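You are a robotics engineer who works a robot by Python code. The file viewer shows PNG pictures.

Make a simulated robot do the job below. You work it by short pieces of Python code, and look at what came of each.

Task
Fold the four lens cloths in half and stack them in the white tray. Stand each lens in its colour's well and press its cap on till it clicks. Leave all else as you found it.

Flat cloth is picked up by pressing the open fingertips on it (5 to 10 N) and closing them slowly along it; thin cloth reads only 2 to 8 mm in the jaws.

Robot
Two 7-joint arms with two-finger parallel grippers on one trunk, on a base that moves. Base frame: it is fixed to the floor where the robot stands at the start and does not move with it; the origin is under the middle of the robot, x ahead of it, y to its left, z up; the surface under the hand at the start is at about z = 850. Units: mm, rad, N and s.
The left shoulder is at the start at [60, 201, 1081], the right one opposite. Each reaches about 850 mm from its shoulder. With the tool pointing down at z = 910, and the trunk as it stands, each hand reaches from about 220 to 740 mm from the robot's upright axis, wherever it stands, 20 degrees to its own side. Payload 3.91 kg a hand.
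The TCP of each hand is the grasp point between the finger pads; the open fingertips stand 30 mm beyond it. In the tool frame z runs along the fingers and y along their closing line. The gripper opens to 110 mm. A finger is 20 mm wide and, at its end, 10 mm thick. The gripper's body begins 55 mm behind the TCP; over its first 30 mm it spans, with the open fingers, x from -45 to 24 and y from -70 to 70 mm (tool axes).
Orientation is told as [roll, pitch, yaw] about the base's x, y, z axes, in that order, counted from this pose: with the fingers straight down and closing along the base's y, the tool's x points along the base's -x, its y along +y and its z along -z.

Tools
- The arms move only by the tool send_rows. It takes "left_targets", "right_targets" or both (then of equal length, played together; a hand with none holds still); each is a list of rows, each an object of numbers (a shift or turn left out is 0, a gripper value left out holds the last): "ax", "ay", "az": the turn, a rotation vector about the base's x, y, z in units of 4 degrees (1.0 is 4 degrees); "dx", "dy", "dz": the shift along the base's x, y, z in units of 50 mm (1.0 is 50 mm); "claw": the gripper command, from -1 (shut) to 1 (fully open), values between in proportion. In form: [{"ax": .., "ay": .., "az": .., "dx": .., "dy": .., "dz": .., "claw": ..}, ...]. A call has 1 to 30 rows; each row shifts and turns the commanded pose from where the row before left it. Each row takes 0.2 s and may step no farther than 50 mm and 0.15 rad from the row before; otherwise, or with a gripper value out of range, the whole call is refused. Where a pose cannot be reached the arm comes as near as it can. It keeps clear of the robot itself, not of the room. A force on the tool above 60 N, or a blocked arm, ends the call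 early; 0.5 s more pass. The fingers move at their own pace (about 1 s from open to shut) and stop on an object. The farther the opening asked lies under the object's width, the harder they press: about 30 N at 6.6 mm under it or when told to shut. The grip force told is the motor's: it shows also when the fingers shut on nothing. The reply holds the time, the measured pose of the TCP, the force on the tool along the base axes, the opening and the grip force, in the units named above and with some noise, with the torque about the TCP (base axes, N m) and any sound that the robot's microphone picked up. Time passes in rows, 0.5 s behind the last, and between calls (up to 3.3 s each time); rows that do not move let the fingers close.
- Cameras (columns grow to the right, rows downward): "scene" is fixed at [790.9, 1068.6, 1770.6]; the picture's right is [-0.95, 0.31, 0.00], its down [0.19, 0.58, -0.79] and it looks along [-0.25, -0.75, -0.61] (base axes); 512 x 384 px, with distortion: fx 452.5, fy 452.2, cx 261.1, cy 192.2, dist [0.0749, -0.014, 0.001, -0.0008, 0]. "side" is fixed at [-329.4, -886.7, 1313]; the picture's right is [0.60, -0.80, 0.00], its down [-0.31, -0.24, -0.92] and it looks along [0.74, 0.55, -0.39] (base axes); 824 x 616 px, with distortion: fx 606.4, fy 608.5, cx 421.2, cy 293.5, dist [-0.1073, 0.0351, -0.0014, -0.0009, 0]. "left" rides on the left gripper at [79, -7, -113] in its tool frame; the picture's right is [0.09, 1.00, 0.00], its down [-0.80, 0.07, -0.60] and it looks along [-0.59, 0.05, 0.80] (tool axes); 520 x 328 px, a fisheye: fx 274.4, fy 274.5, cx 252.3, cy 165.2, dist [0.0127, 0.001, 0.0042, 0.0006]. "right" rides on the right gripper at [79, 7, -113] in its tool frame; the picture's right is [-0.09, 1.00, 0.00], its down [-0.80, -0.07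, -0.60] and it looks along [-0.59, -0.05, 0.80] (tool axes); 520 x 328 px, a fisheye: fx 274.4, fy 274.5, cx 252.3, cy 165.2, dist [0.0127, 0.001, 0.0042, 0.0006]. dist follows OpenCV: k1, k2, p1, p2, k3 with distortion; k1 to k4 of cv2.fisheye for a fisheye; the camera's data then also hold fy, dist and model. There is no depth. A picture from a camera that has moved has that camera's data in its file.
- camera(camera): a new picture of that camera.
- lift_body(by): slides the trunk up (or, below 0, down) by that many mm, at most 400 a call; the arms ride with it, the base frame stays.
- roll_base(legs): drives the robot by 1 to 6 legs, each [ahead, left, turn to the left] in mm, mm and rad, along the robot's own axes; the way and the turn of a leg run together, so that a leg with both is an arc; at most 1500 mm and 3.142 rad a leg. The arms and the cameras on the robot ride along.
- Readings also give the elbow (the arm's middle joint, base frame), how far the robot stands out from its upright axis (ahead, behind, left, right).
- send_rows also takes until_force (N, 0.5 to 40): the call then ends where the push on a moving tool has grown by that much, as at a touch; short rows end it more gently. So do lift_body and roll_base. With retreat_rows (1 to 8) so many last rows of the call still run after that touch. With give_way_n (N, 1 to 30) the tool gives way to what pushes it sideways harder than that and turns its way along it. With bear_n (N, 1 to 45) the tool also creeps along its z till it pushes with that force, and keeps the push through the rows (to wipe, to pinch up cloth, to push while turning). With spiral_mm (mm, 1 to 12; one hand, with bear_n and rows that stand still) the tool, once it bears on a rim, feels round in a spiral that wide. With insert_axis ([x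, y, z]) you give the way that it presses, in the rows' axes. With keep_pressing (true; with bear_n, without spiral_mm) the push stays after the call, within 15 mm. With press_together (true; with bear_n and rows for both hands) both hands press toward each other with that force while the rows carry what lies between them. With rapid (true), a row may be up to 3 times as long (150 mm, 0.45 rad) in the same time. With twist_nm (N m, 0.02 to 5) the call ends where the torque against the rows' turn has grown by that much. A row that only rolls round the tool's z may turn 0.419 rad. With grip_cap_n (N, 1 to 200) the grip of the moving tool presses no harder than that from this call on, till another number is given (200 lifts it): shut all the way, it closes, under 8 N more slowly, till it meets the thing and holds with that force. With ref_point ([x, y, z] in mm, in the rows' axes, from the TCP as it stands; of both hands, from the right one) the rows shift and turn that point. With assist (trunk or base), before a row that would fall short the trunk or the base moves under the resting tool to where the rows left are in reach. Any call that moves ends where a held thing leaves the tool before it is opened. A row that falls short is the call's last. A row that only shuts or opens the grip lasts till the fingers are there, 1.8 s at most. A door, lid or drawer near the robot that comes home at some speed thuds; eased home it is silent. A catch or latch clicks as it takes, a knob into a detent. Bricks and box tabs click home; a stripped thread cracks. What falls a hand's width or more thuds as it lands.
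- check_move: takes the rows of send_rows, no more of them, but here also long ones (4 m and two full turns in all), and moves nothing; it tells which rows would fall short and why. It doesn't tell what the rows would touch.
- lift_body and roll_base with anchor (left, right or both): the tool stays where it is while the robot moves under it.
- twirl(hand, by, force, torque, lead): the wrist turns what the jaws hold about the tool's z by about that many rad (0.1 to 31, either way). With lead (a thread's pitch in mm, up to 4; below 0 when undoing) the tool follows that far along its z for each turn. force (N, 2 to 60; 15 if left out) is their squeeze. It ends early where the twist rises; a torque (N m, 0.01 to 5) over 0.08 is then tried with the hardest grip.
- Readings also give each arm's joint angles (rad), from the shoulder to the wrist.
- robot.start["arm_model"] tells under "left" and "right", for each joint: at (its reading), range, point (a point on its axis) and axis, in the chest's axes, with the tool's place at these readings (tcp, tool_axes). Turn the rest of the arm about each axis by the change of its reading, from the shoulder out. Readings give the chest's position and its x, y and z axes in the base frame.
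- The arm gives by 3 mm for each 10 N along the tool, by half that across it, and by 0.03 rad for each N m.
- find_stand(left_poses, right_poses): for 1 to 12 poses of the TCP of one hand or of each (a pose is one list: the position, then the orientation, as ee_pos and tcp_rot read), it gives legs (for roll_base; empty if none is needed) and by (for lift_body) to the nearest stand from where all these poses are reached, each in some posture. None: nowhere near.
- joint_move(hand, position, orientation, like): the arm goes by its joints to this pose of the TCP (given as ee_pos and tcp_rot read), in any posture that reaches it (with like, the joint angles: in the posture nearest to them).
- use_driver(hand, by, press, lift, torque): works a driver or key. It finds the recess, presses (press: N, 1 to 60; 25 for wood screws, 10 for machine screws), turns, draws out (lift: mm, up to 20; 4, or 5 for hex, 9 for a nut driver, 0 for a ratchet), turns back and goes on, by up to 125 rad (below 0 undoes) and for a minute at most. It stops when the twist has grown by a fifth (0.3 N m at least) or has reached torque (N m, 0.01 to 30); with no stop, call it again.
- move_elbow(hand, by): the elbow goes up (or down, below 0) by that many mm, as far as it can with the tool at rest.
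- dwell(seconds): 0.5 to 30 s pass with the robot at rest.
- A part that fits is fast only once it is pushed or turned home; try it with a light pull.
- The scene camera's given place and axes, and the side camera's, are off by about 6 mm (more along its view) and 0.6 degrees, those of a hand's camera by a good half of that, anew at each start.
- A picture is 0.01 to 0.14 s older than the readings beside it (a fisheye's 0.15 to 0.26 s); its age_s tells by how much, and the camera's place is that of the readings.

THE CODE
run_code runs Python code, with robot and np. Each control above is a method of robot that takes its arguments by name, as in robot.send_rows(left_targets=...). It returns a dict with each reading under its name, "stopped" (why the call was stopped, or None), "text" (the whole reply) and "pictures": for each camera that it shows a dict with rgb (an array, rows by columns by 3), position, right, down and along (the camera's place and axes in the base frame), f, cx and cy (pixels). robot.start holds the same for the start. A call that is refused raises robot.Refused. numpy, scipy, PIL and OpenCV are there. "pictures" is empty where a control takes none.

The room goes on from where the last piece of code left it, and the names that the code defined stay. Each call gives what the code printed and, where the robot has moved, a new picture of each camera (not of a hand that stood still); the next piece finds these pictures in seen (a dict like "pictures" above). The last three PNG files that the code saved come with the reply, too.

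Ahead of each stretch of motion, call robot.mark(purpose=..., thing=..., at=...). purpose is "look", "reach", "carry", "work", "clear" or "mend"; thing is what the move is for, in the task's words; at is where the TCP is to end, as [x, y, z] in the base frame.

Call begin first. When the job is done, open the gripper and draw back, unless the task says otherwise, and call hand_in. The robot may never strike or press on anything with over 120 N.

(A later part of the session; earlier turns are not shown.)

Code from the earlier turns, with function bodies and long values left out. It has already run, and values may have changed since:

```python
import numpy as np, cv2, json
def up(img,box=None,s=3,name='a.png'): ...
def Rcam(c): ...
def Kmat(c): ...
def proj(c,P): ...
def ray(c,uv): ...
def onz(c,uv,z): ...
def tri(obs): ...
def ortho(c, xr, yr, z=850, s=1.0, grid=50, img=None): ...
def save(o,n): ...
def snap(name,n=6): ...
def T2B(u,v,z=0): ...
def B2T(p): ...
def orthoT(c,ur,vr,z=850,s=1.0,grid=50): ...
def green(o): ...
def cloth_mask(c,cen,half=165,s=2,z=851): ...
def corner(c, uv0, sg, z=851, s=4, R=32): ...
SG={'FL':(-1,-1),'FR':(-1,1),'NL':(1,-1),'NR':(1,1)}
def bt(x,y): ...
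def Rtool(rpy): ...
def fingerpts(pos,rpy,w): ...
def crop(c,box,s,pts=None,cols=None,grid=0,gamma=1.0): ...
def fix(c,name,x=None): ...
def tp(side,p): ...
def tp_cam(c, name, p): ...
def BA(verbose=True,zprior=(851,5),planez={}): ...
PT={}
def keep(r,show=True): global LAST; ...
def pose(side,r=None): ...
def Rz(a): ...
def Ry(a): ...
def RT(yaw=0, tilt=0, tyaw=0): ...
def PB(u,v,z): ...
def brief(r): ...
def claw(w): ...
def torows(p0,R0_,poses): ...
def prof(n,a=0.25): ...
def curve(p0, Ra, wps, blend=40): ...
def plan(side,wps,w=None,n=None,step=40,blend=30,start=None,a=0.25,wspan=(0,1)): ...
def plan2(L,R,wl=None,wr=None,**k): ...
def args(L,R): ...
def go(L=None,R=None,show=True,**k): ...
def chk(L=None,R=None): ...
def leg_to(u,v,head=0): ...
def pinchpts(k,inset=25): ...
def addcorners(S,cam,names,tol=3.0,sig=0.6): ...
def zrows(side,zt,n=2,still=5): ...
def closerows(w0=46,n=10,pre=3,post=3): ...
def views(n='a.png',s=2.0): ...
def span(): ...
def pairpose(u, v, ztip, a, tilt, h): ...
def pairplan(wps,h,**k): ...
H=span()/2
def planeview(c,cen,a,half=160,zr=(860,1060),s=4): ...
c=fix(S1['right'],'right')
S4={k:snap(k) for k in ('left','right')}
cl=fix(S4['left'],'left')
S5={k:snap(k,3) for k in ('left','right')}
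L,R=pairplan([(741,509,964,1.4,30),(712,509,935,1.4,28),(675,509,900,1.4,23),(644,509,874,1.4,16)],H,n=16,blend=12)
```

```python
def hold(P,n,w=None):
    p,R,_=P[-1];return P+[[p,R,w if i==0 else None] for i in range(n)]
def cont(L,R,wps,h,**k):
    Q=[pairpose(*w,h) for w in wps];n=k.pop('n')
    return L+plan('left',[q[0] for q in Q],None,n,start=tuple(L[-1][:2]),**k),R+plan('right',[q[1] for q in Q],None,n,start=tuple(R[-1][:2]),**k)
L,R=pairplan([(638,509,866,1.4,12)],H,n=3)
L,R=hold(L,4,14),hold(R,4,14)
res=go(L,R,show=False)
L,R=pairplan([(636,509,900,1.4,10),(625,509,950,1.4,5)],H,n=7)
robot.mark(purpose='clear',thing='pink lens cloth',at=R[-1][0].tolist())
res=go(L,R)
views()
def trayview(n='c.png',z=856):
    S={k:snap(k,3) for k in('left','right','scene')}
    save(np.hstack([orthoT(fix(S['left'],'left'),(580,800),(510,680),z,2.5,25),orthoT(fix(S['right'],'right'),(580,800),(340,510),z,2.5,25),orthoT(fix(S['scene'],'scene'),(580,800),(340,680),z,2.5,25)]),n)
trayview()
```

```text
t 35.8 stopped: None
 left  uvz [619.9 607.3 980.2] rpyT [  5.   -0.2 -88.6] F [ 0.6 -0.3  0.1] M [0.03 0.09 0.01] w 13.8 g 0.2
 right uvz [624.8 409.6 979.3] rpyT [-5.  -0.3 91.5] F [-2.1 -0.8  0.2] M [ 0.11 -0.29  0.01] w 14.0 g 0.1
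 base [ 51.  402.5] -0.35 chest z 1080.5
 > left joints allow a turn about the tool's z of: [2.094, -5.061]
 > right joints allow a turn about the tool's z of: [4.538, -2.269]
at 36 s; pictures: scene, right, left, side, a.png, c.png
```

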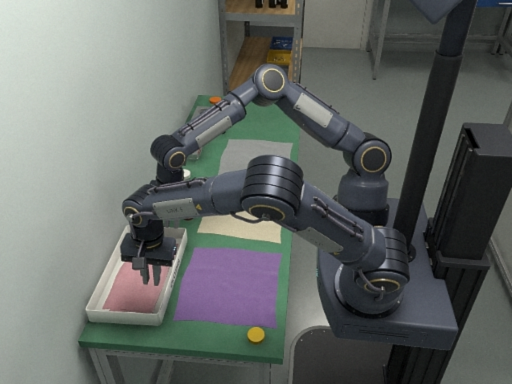

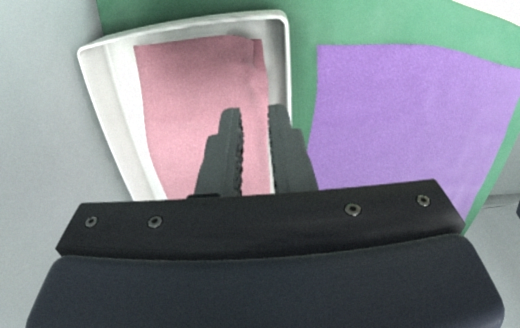

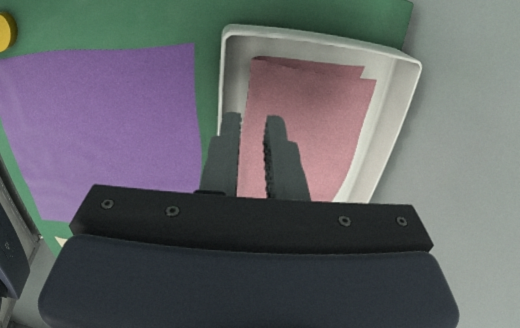

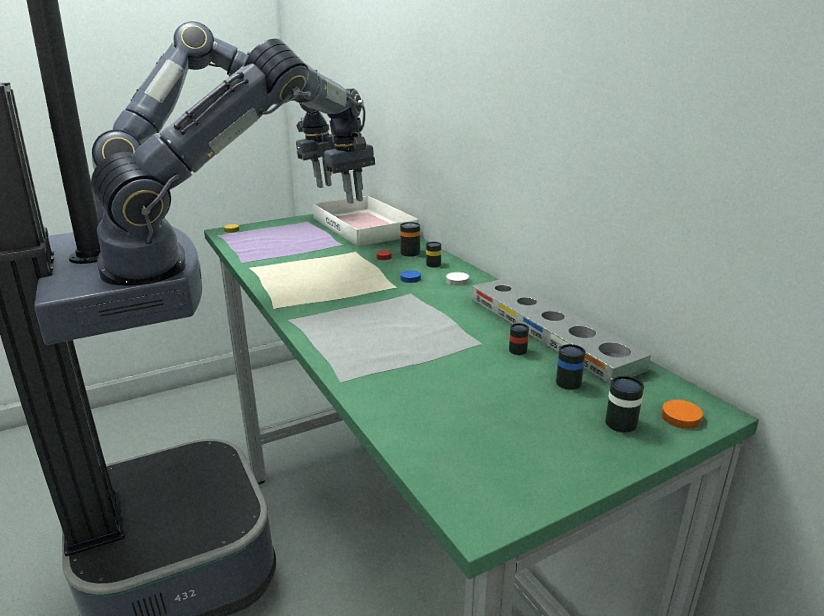

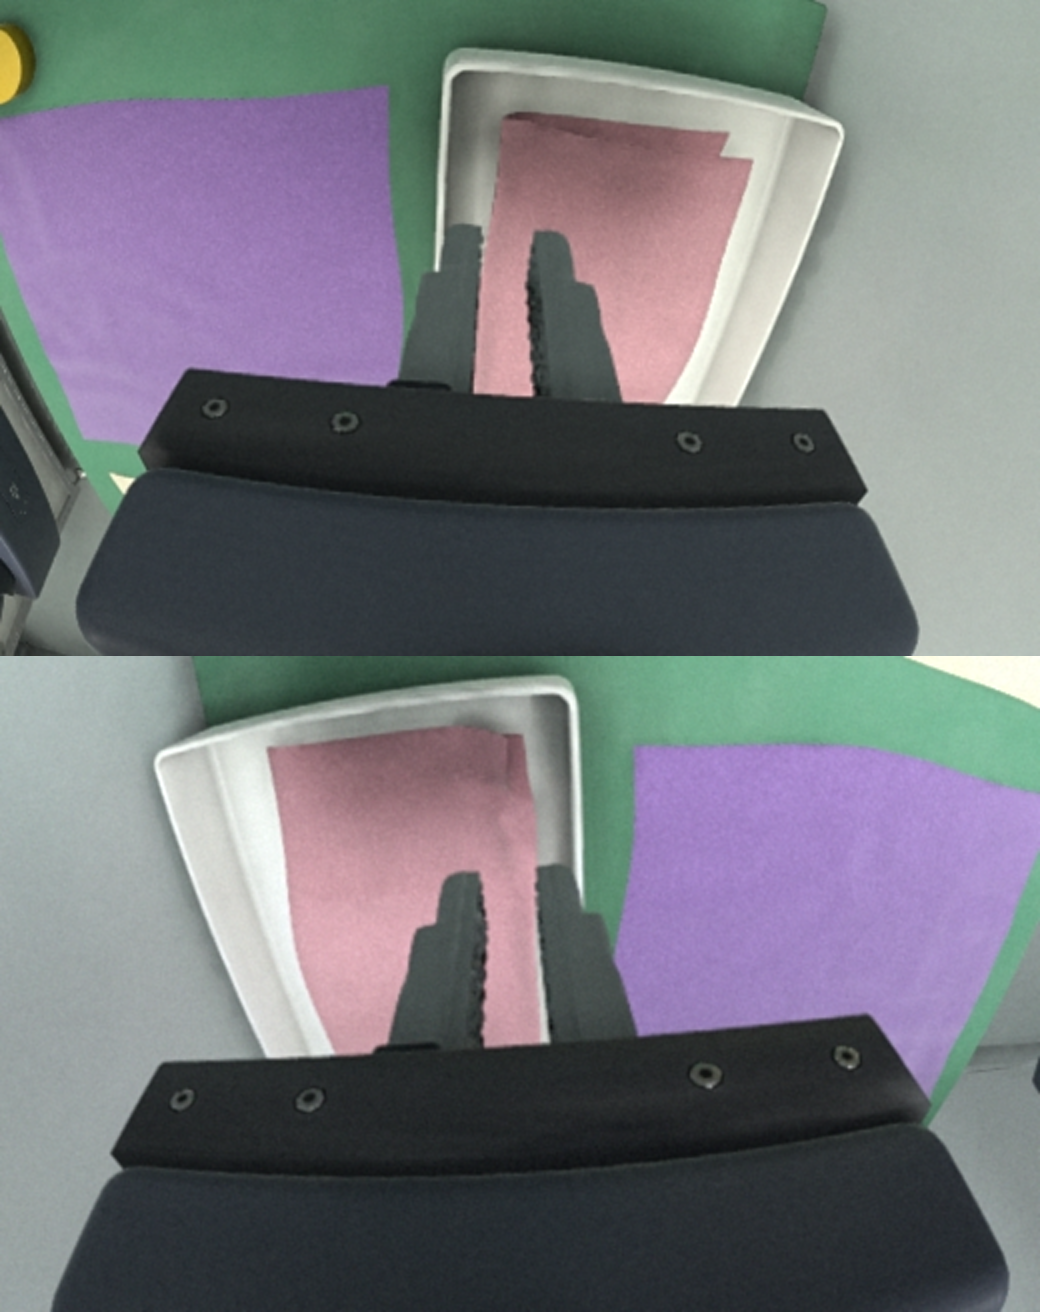

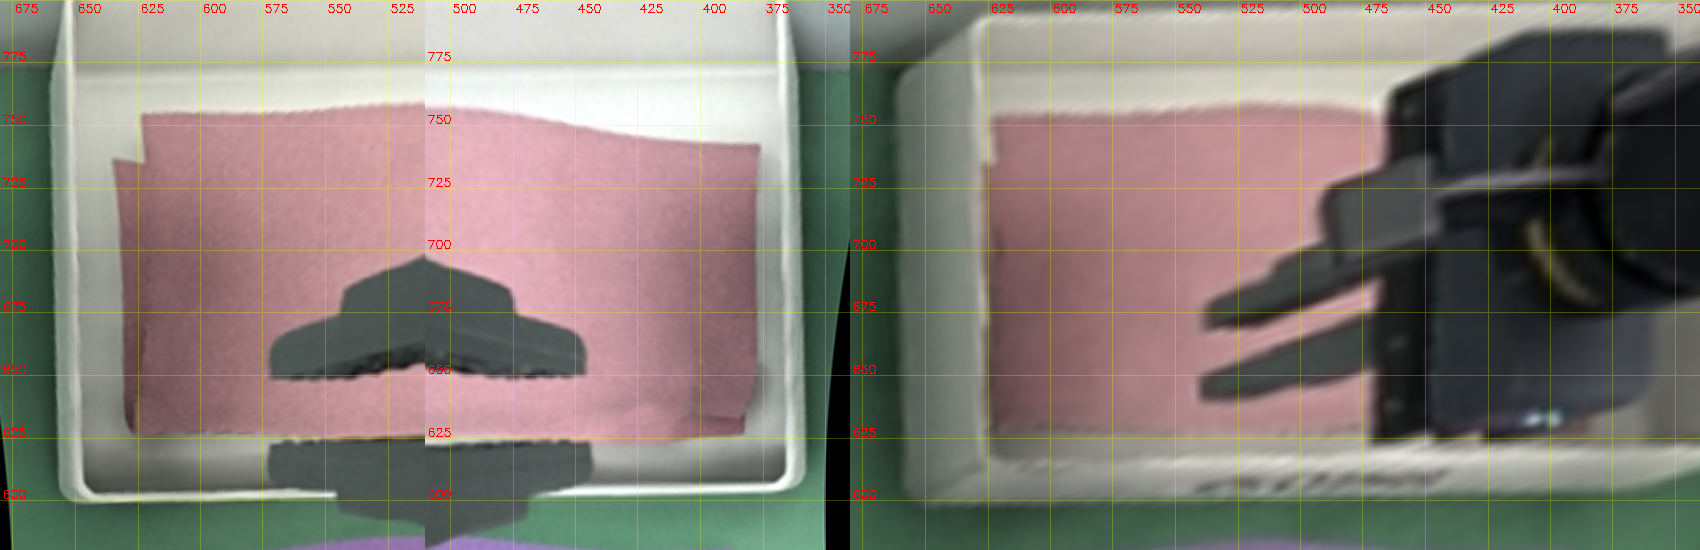

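```python
def pairfrom(l,r):
    l=np.array(l);r=np.array(r);d=l-r;c=(l+r)/2
    return c[0],c[1],-np.degrees(np.arctan2(d[0],d[1])),np.linalg.norm(d)/2
u,v,a,H=pairfrom((452,610),(455.5,411))
L,R=pairplan([(540,v,945,a,0),(u,v,905,a,0),(u,v,857,a,0)],H,wl=46,wr=46,step=30)
robot.mark(purpose='reach',thing='purple lens cloth',at=pairpose(u,v,851,a,0,H)[1][0].tolist())
res=go(L,R)
def hoverview(k,v0,n='a.png'):
    S={q:snap(q,3) for q in('left','right')}
    out={}
    for cam,names in(('left',('FL','NL')),('right',('FR','NR'))):
        c=fix(S[cam],cam)
        for q in names:
            try: out[q]=corner(c,B2T(PT[k+q])[:2],SG[q[0]+q[1]],z=851)[0];print(q,out[q].round(1),B2T(PT[k+q]).round(1))
            except Exception as e: print(q,'fail')
    save(np.hstack([orthoT(fix(S['left'],'left'),(300,610),(v0+40,v0+170),851,3.5,10),orthoT(fix(S['right'],'right'),(300,610),(v0-170,v0-40),851,3.5,10)]),n)
    return S,out
S6,o=hoverview('p',510)
```

```text
t 38.4 stopped: None
 left  uvz [451.4 610.3 886.8] rpyT [  0.   -0.1 -89.2] F [ 0.6 -0.2  0.4] M [0.02 0.08 0.  ] w 45.9 g 0.1
 right uvz [455.1 411.  887.6] rpyT [-0.2  0.2 91.1] F [-2.1 -0.8  0.3] M [ 0.11 -0.27  0.01] w 45.9 g 0.0
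 base [ 51.  402.5] -0.35 chest z 1081.1
 > left joints allow a turn about the tool's z of: [2.269, -5.585]
 > right joints allow a turn about the tool's z of: [4.887, -2.793]
FL [574.4 637. ] [574.8 636.8 850.5]
NL [275.4 682.1] [322.2 635.1 850.5]
FR [578.  388.4] [579.8 387.3 850.6]
NR [327.8 386.4] [328.3 385.5 850.5]
at 38 s; pictures: scene, right, left, side, a.png
```

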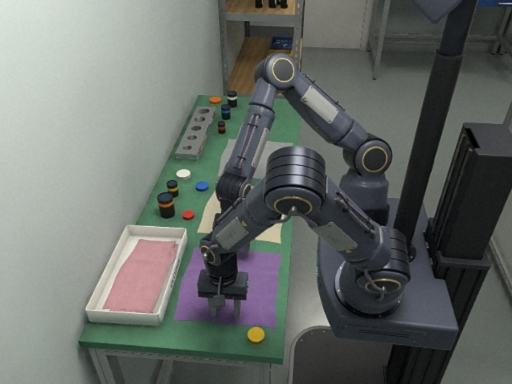

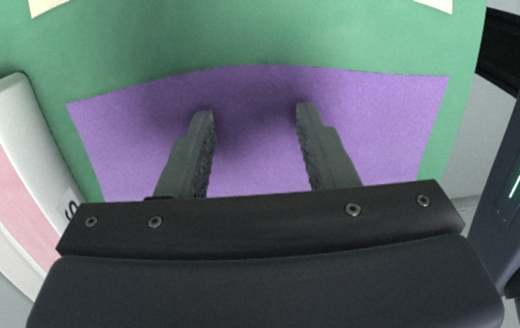

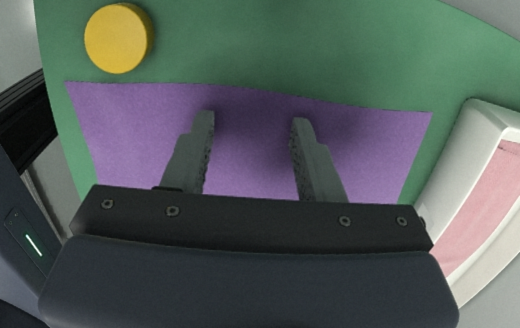

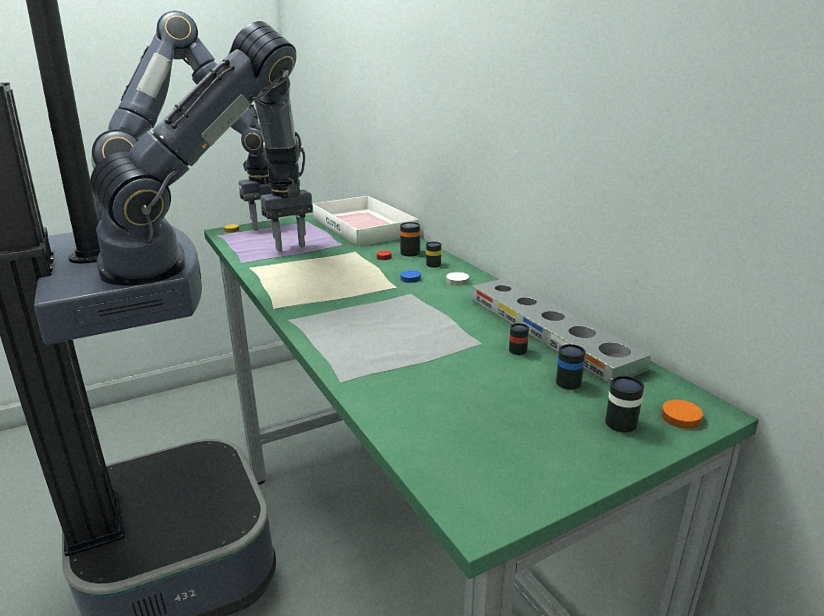

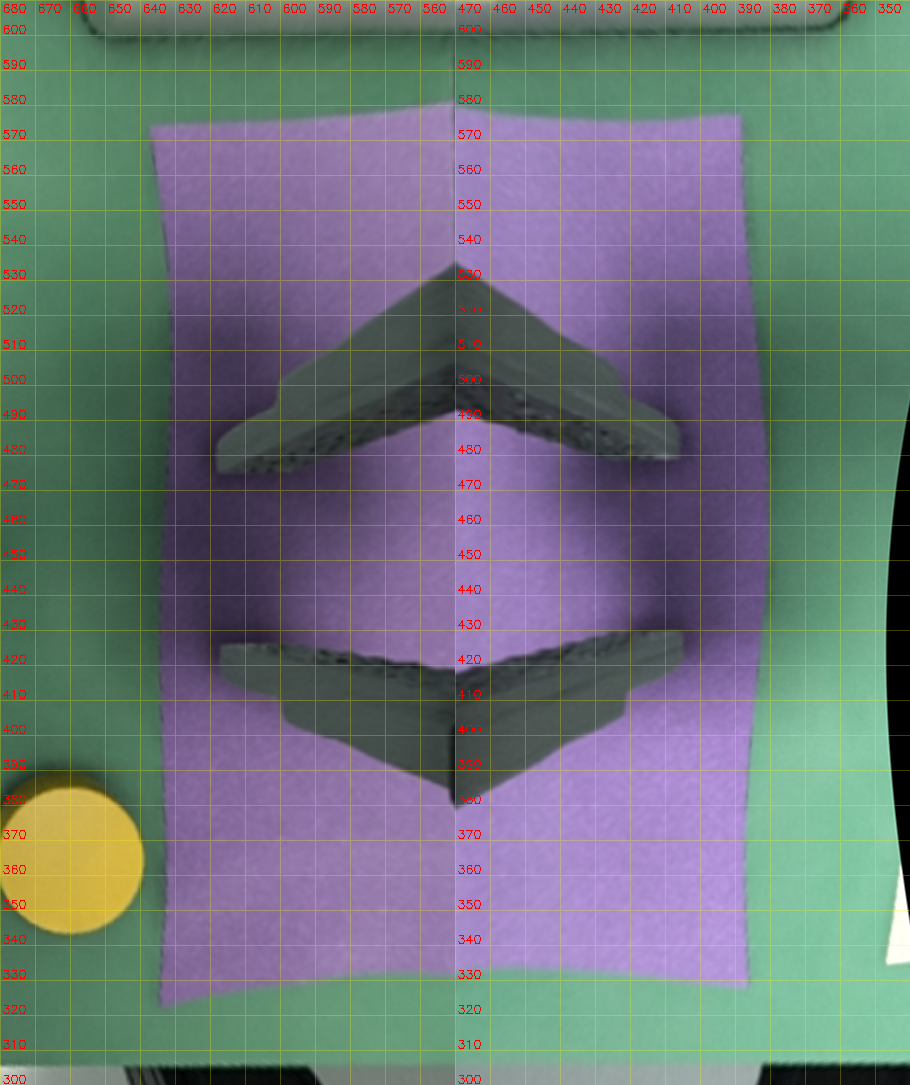

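```python
def pinchrows(side,du=0,zt=881.3,still=5,ws=(39,32,25,18,11,0),post=3):
    d=(PB(du,0,0)+[0,0,zt-pose(side)[0][2]])/2/50
    return [dict(dx=float(d[0]),dy=float(d[1]),dz=float(d[2])) for i in range(2)]+[dict(dz=0.0) for i in range(still)]+[dict(claw=claw(w)) for w in ws]+[dict(claw=-1.0) for i in range(post)]
robot.mark(purpose='work',thing='purple lens cloth',at=pairpose(u,v,851,a,0,H)[1][0].tolist())
res=keep(robot.send_rows(left_targets=pinchrows('left',0),right_targets=pinchrows('right',-1),bear_n=7))
S7,o=hoverview('p',510)
views('b.png')
```

```text
t 48.4 stopped: None
 left  uvz [452.5 609.9 881.5] rpyT [  0.2   0.2 -88.8] F [ 2.  -0.9  7.1] M [0.01 0.03 0.03] w 3.0 g 5.5
 right uvz [454.5 411.4 881. ] rpyT [ 0.  -0.1 91.1] F [-3.  -0.1  6.9] M [ 0.13 -0.24  0.  ] w 2.7 g 8.2
 base [ 51.  402.5] -0.35 chest z 1081.1
 > left joints allow a turn about the tool's z of: [2.443, -5.585]
 > right joints allow a turn about the tool's z of: [4.887, -2.793]
FL [563.3 632.7] [574.8 636.8 850.5]
NL [275.4 682.1] [322.2 635.1 850.5]
FR [556.4 384.4] [579.8 387.3 850.6]
NR [348.8 387.7] [328.3 385.5 850.5]
at 48 s; pictures: scene, right, left, side, a.png, b.png
```

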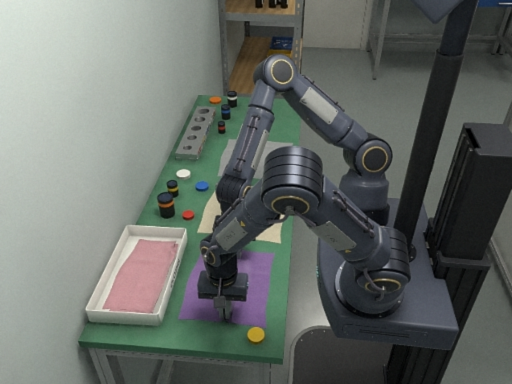

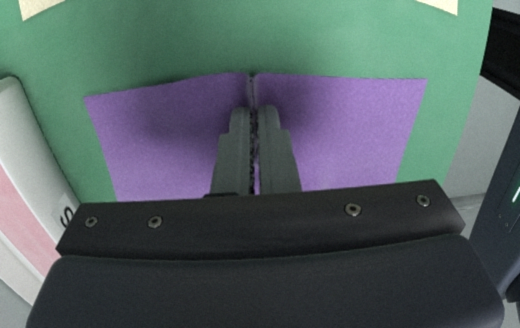

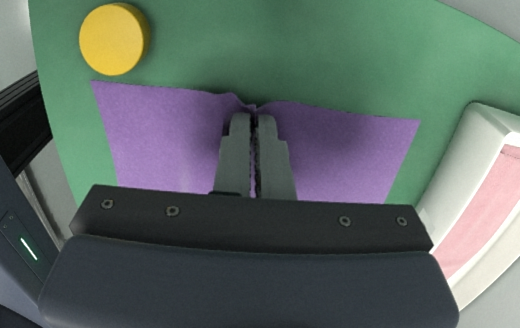

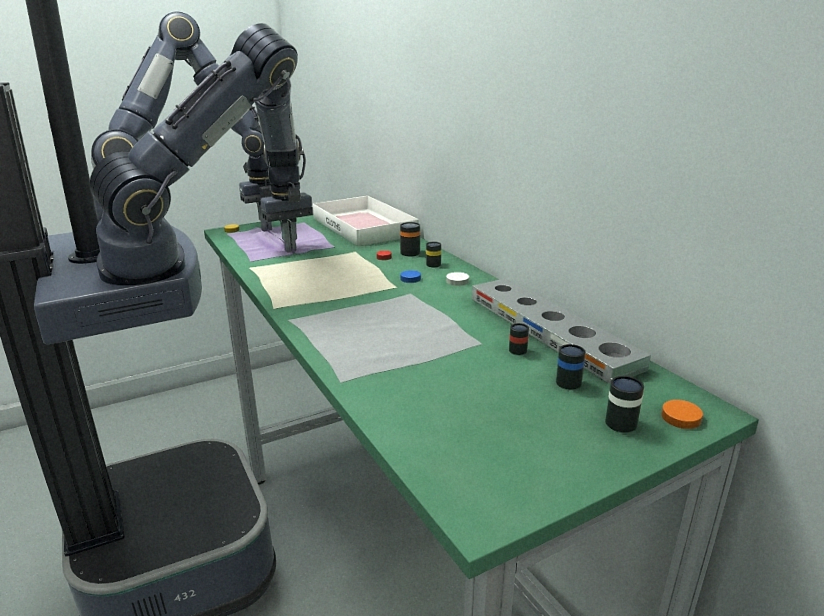

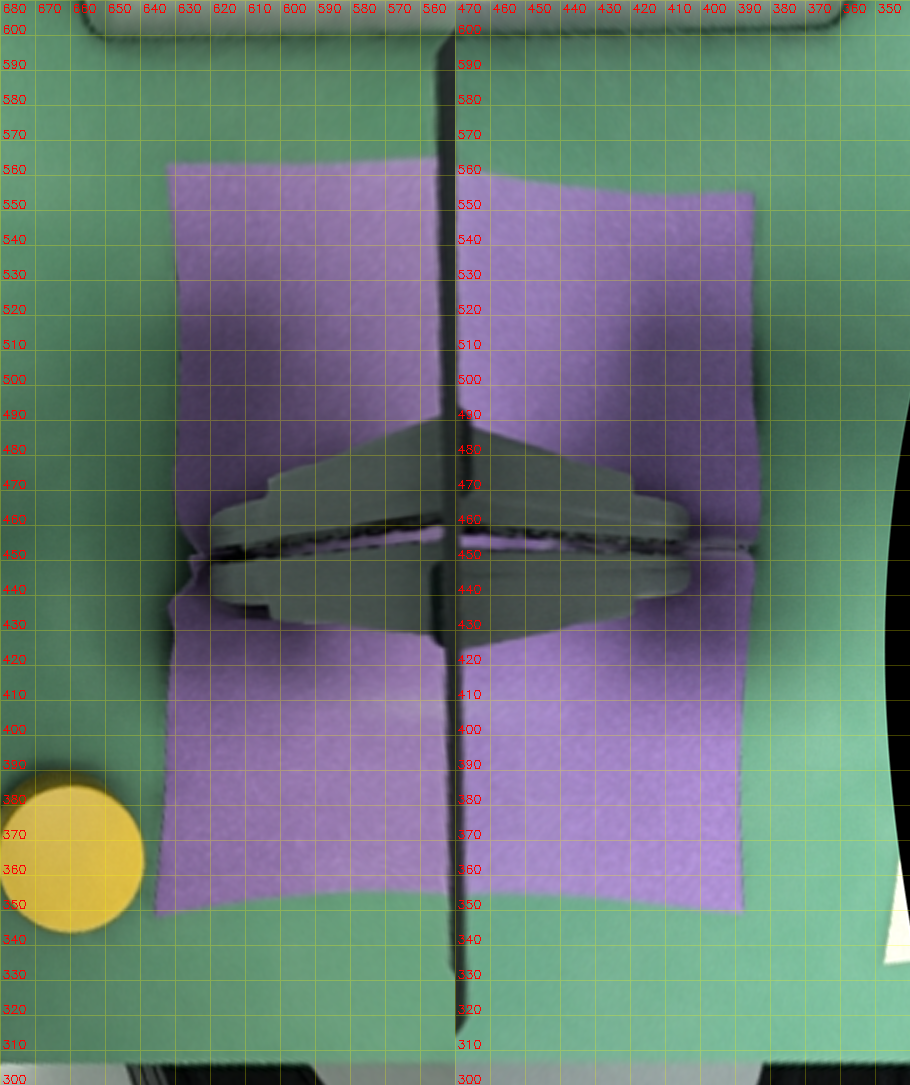

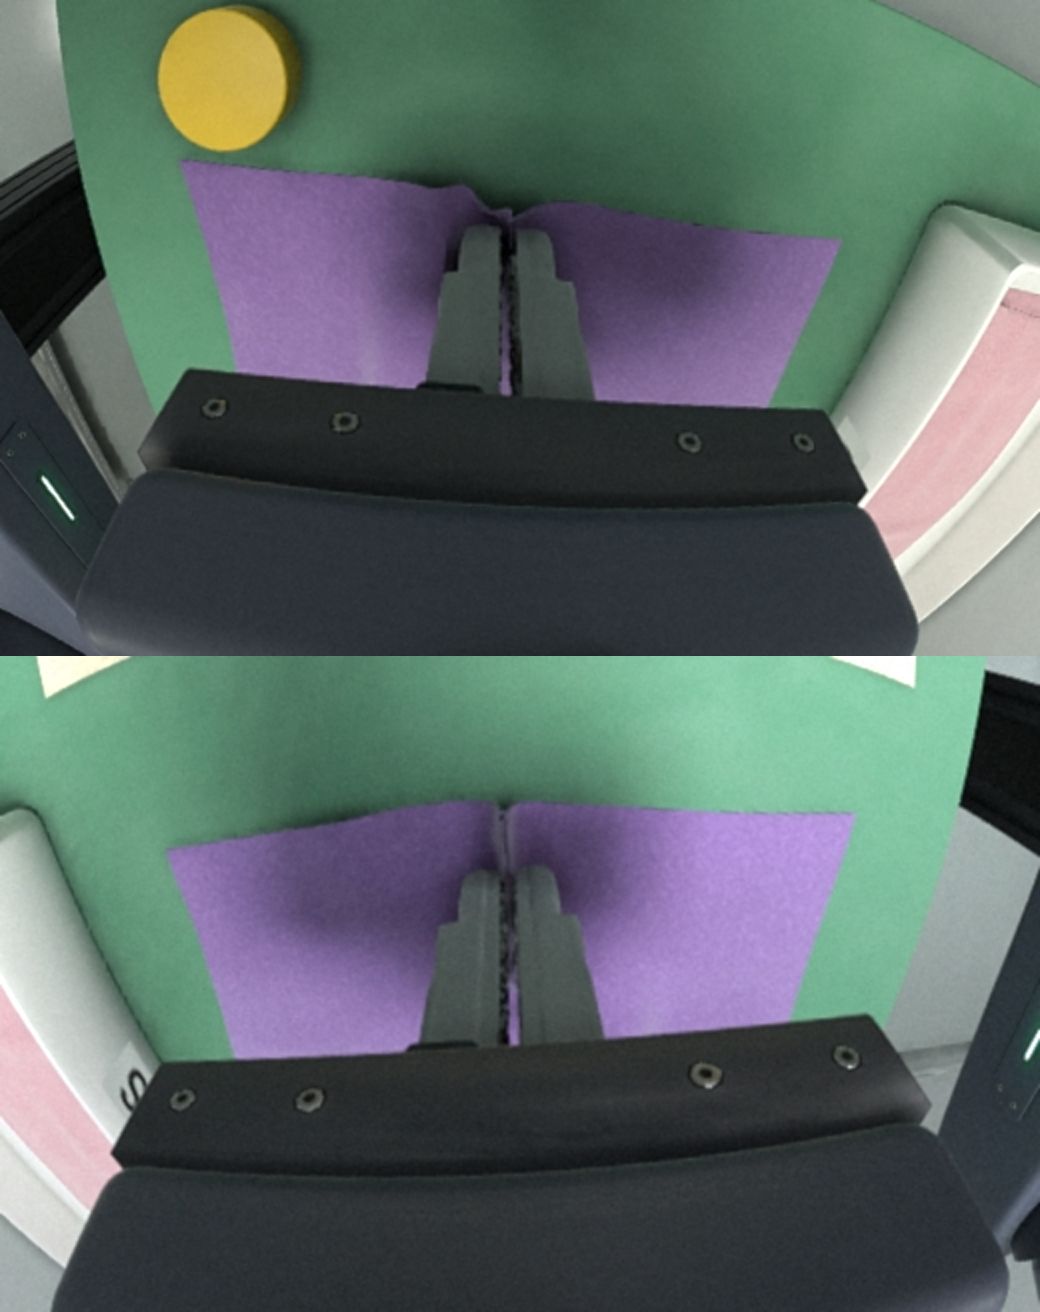

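```python
H=span()/2;mid=B2T((pose('left')[0]+pose('right')[0])/2)
L,R=pairplan([(mid[0],mid[1],950,a,0),(mid[0]+25,509,1030,1.4,3)],H,step=22)
L=[[*pose('left'),0],[*pose('left'),0]]+L;R=[[*pose('right'),0],[*pose('right'),0]]+R
robot.mark(purpose='work',thing='purple lens cloth',at=R[-1][0].tolist())
res=go(L,R)
views()
def hangview(n='b.png'):
    cen=(pose('left')[0]+30*pose('left')[1][:,2]+pose('right')[0]+30*pose('right')[1][:,2])/2
    print('tips',B2T(cen).round(1))
    save(planeview(fix(snap('side',6),'side'),cen,1.4,zr=(880,1070)),n)
hangview()
```

```text
t 51.6 stopped: None
 left  uvz [ 474.4  608.7 1058.5] rpyT [  2.4  -0.3 -88.6] F [ 0.7 -0.8  0.1] M [-0.   0.1  0. ] w 2.2 g 3.7
 right uvz [ 478.9  409.8 1056.6] rpyT [-3.1  0.1 91.4] F [-2.1 -0.3  0.1] M [ 0.14 -0.28  0.01] w 2.4 g 8.1
 base [ 51.  402.5] -0.35 chest z 1081.1
 > left joints allow a turn about the tool's z of: [1.92, -4.363]
 > right joints allow a turn about the tool's z of: [4.887, -2.793]
tips [ 478.1  509.2 1027.6]
at 53 s; pictures: scene, right, left, side, a.png, b.png
```

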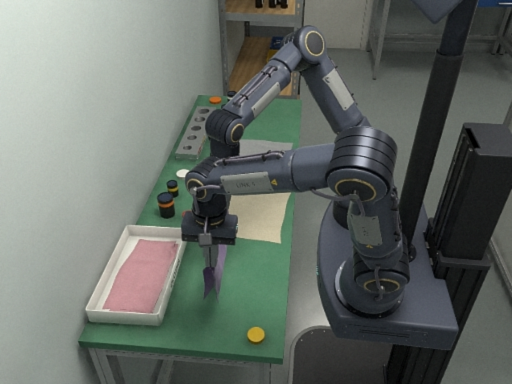

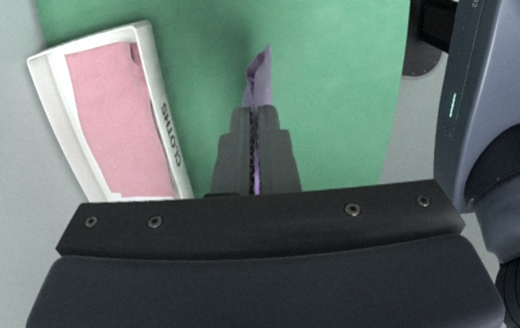

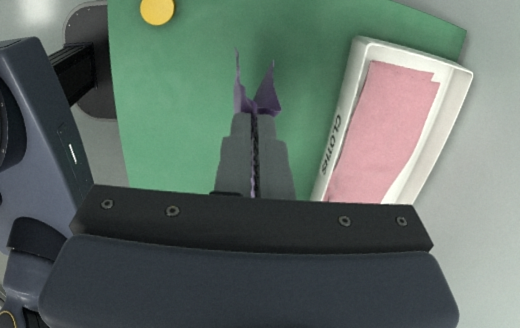

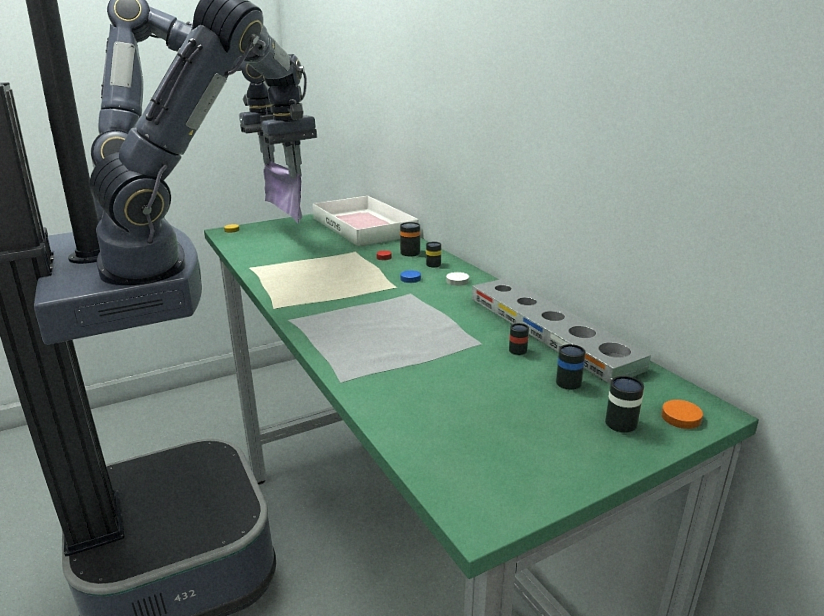

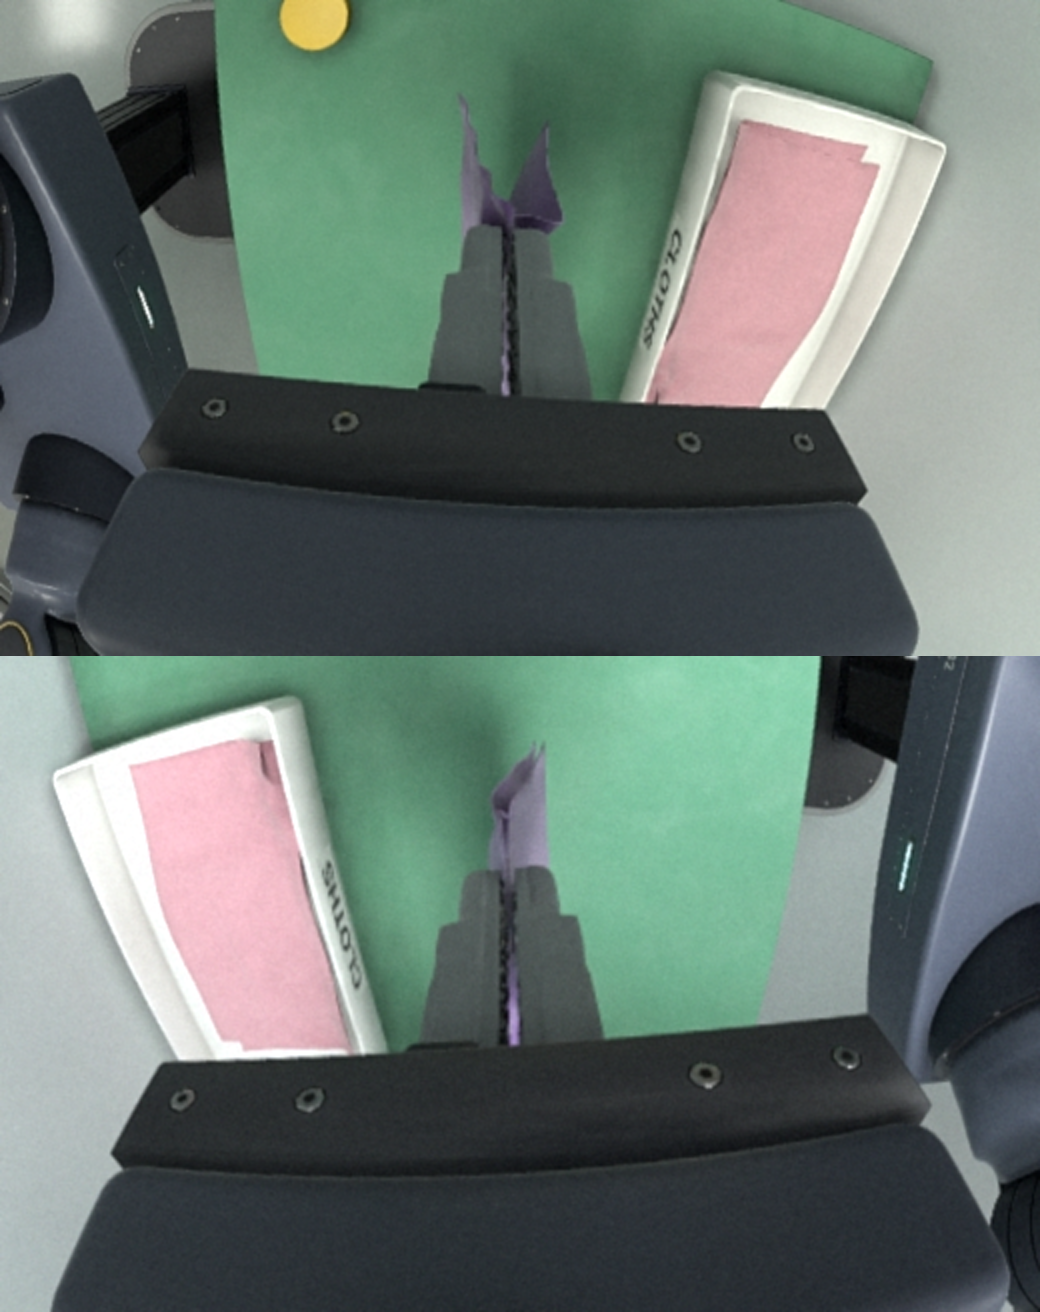

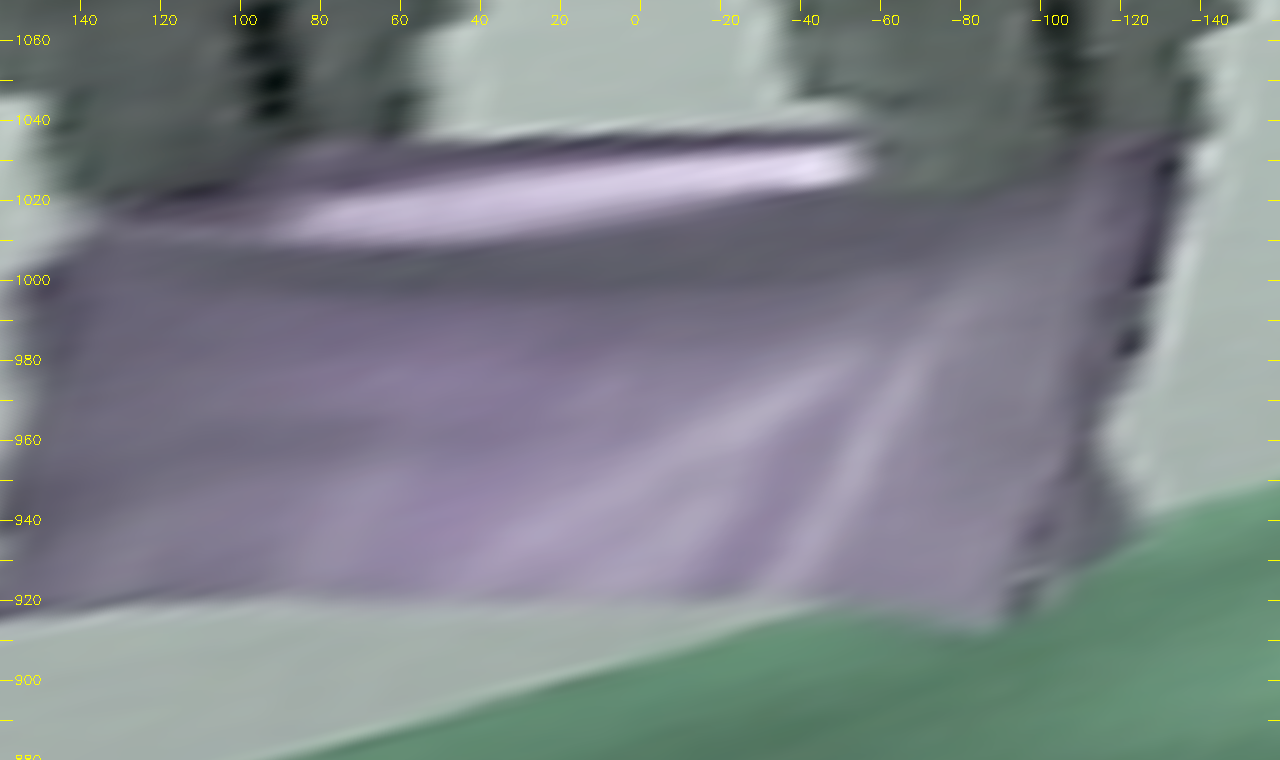

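```python
H=span()/2
L,R=pairplan([(600,509,1040,1.4,17),(738,509,1025,1.4,30),(744,509,990,1.4,30)],H,step=26,wl=0,wr=0)
robot.mark(purpose='carry',thing='purple lens cloth',at=pairpose(638,509,868,1.4,12,H)[1][0].tolist())
res=go(L,R,grip_cap_n=200)
views()
save(np.hstack([crop(snap('scene',3),(70,170,220,340),5),crop(snap('side',3),(300,120,450,290),5)]),'b.png')
```

```text
t 55.9 stopped: None
 left  uvz [ 726.4  608.2 1015.4] rpyT [ 30.1   0.3 -88.8] F [ 0.4 -1.   0.1] M [0.01 0.07 0.02] w 2.2 g 3.3
 right uvz [ 732.4  409.1 1015.2] rpyT [-29.9   0.   91.4] F [-1.7  0.   0.6] M [ 0.1  -0.14  0.07] w 2.4 g 7.9
 base [ 51.  402.5] -0.35 chest z 1080.5
 > left joints allow a turn about the tool's z of: [2.094, -5.061]
 > right joints allow a turn about the tool's z of: [4.538, -2.269]
at 57 s; pictures: scene, right, left, side, a.png, b.png
```

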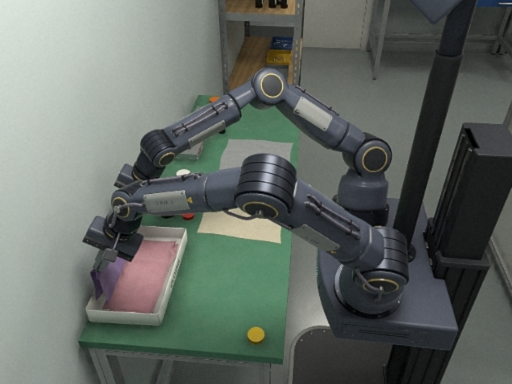

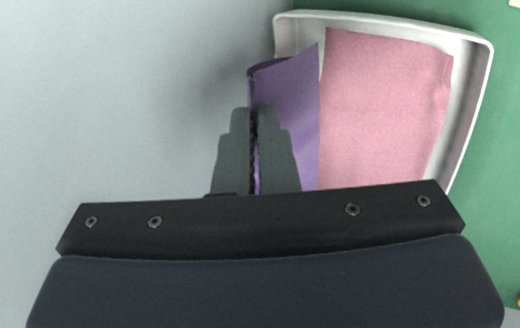

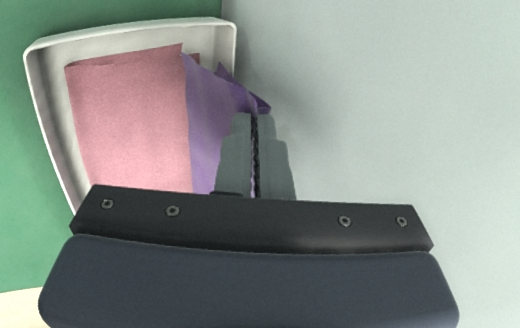

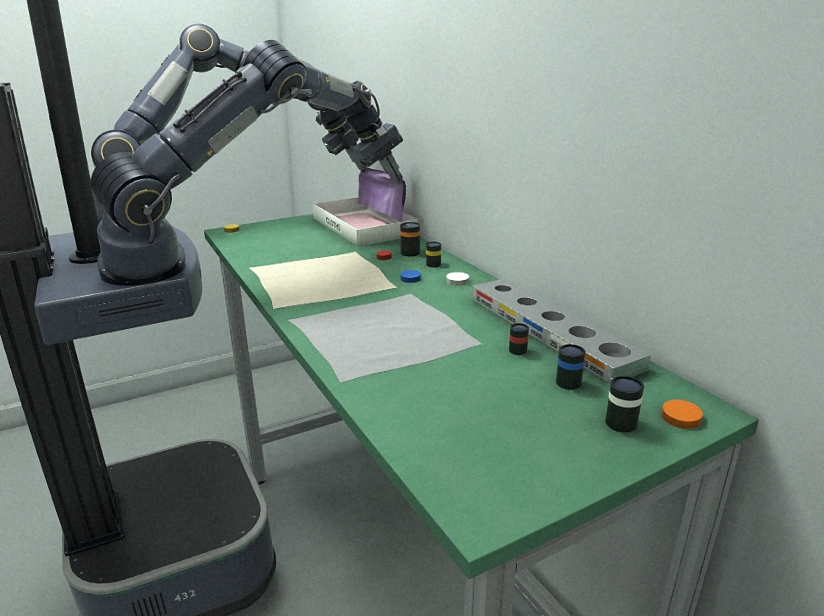

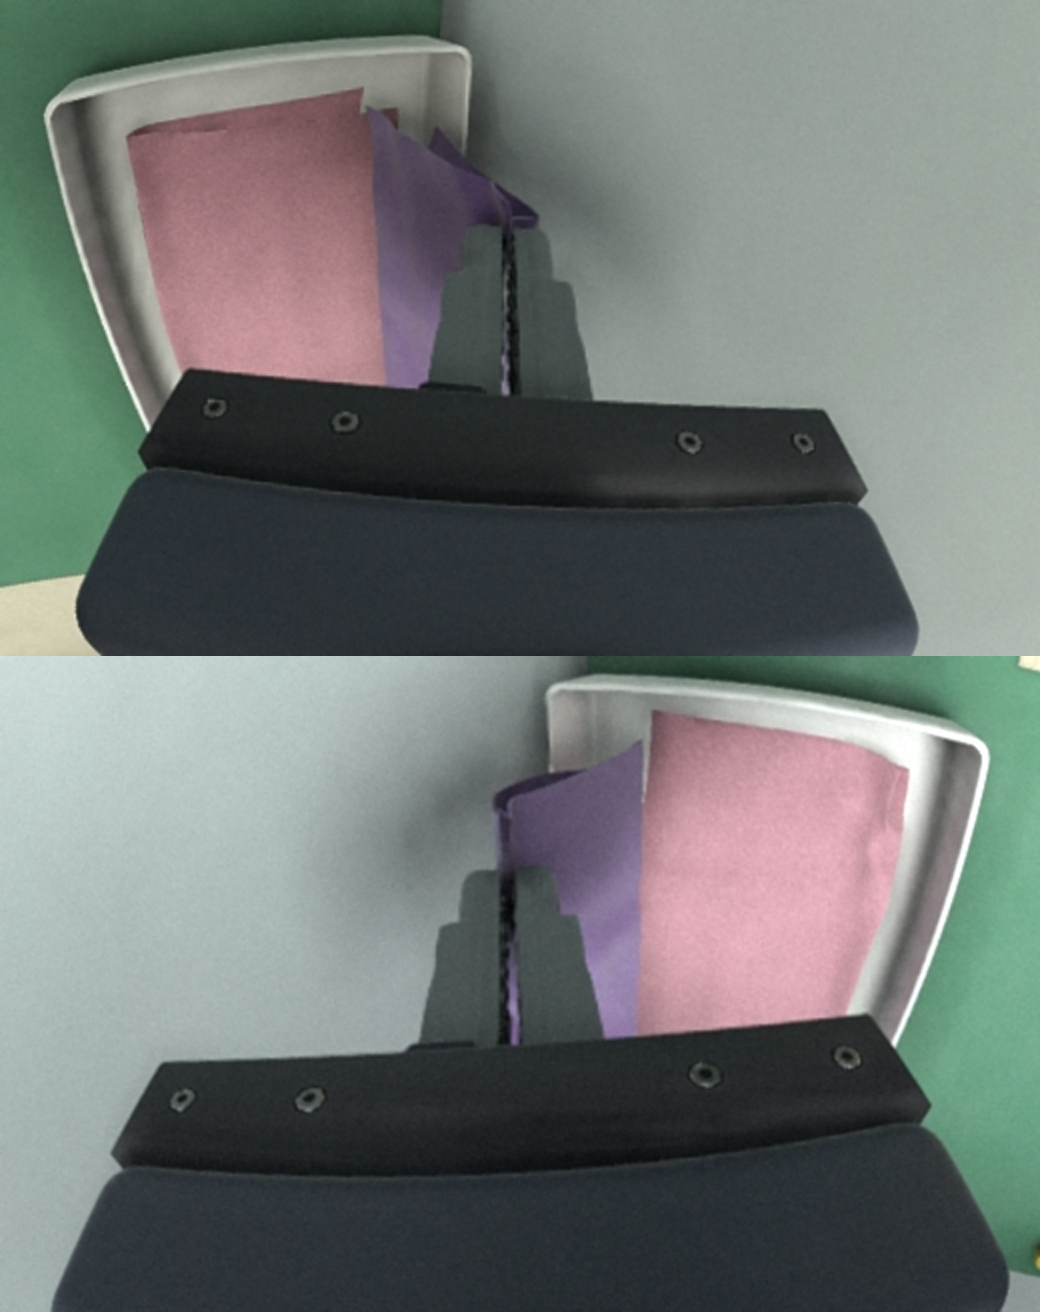

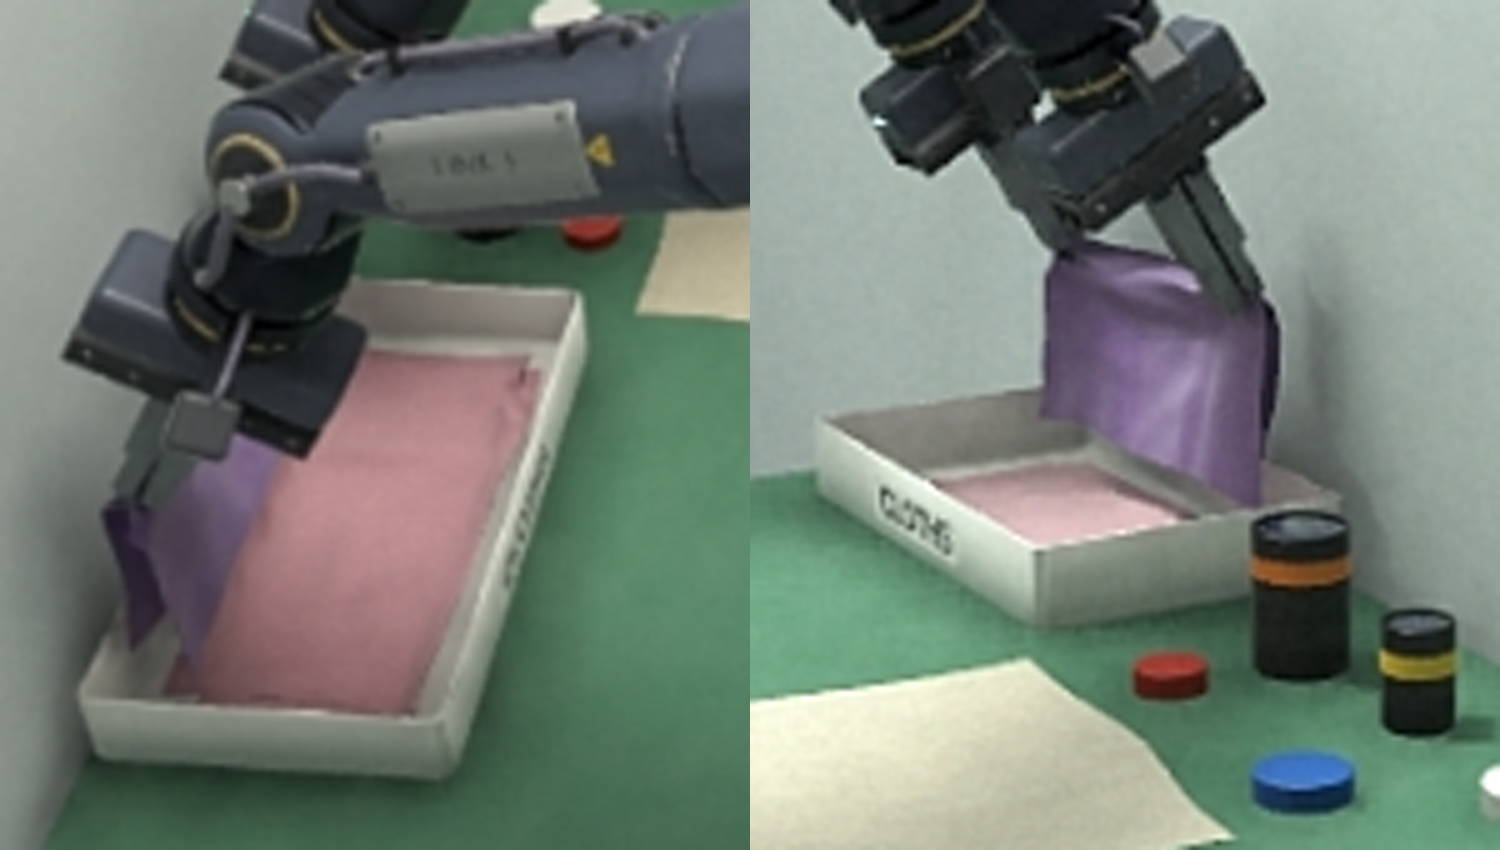

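```python
L,R=pairplan([(751,509,972,1.4,31),(748,509,959,1.4,31),(718,509,940,1.4,29),(678,509,908,1.4,23),(644,509,880,1.4,15),(635,509,872,1.4,11)],H,n=19,blend=8)
res=go(L,R)
views()
save(np.hstack([crop(snap('scene',3),(70,170,220,340),5),crop(snap('side',3),(300,120,450,290),5)]),'b.png')
```

```text
t 61.3 stopped: None
 left  uvz [626.5 608.2 901. ] rpyT [ 11.3  -0.3 -88.5] F [ 0.6 -0.5  0.2] M [0.01 0.08 0.  ] w 2.2 g 3.8
 right uvz [631.  409.3 902. ] rpyT [-11.3   0.2  91.5] F [-2.1 -0.6  0.5] M [ 0.15 -0.28  0.04] w 2.4 g 8.4
 base [ 51.  402.5] -0.35 chest z 1080.5
 > left joints allow a turn about the tool's z of: [2.094, -5.236]
 > right joints allow a turn about the tool's z of: [4.712, -2.443]
at 61 s; pictures: scene, right, left, side, a.png, b.png
```

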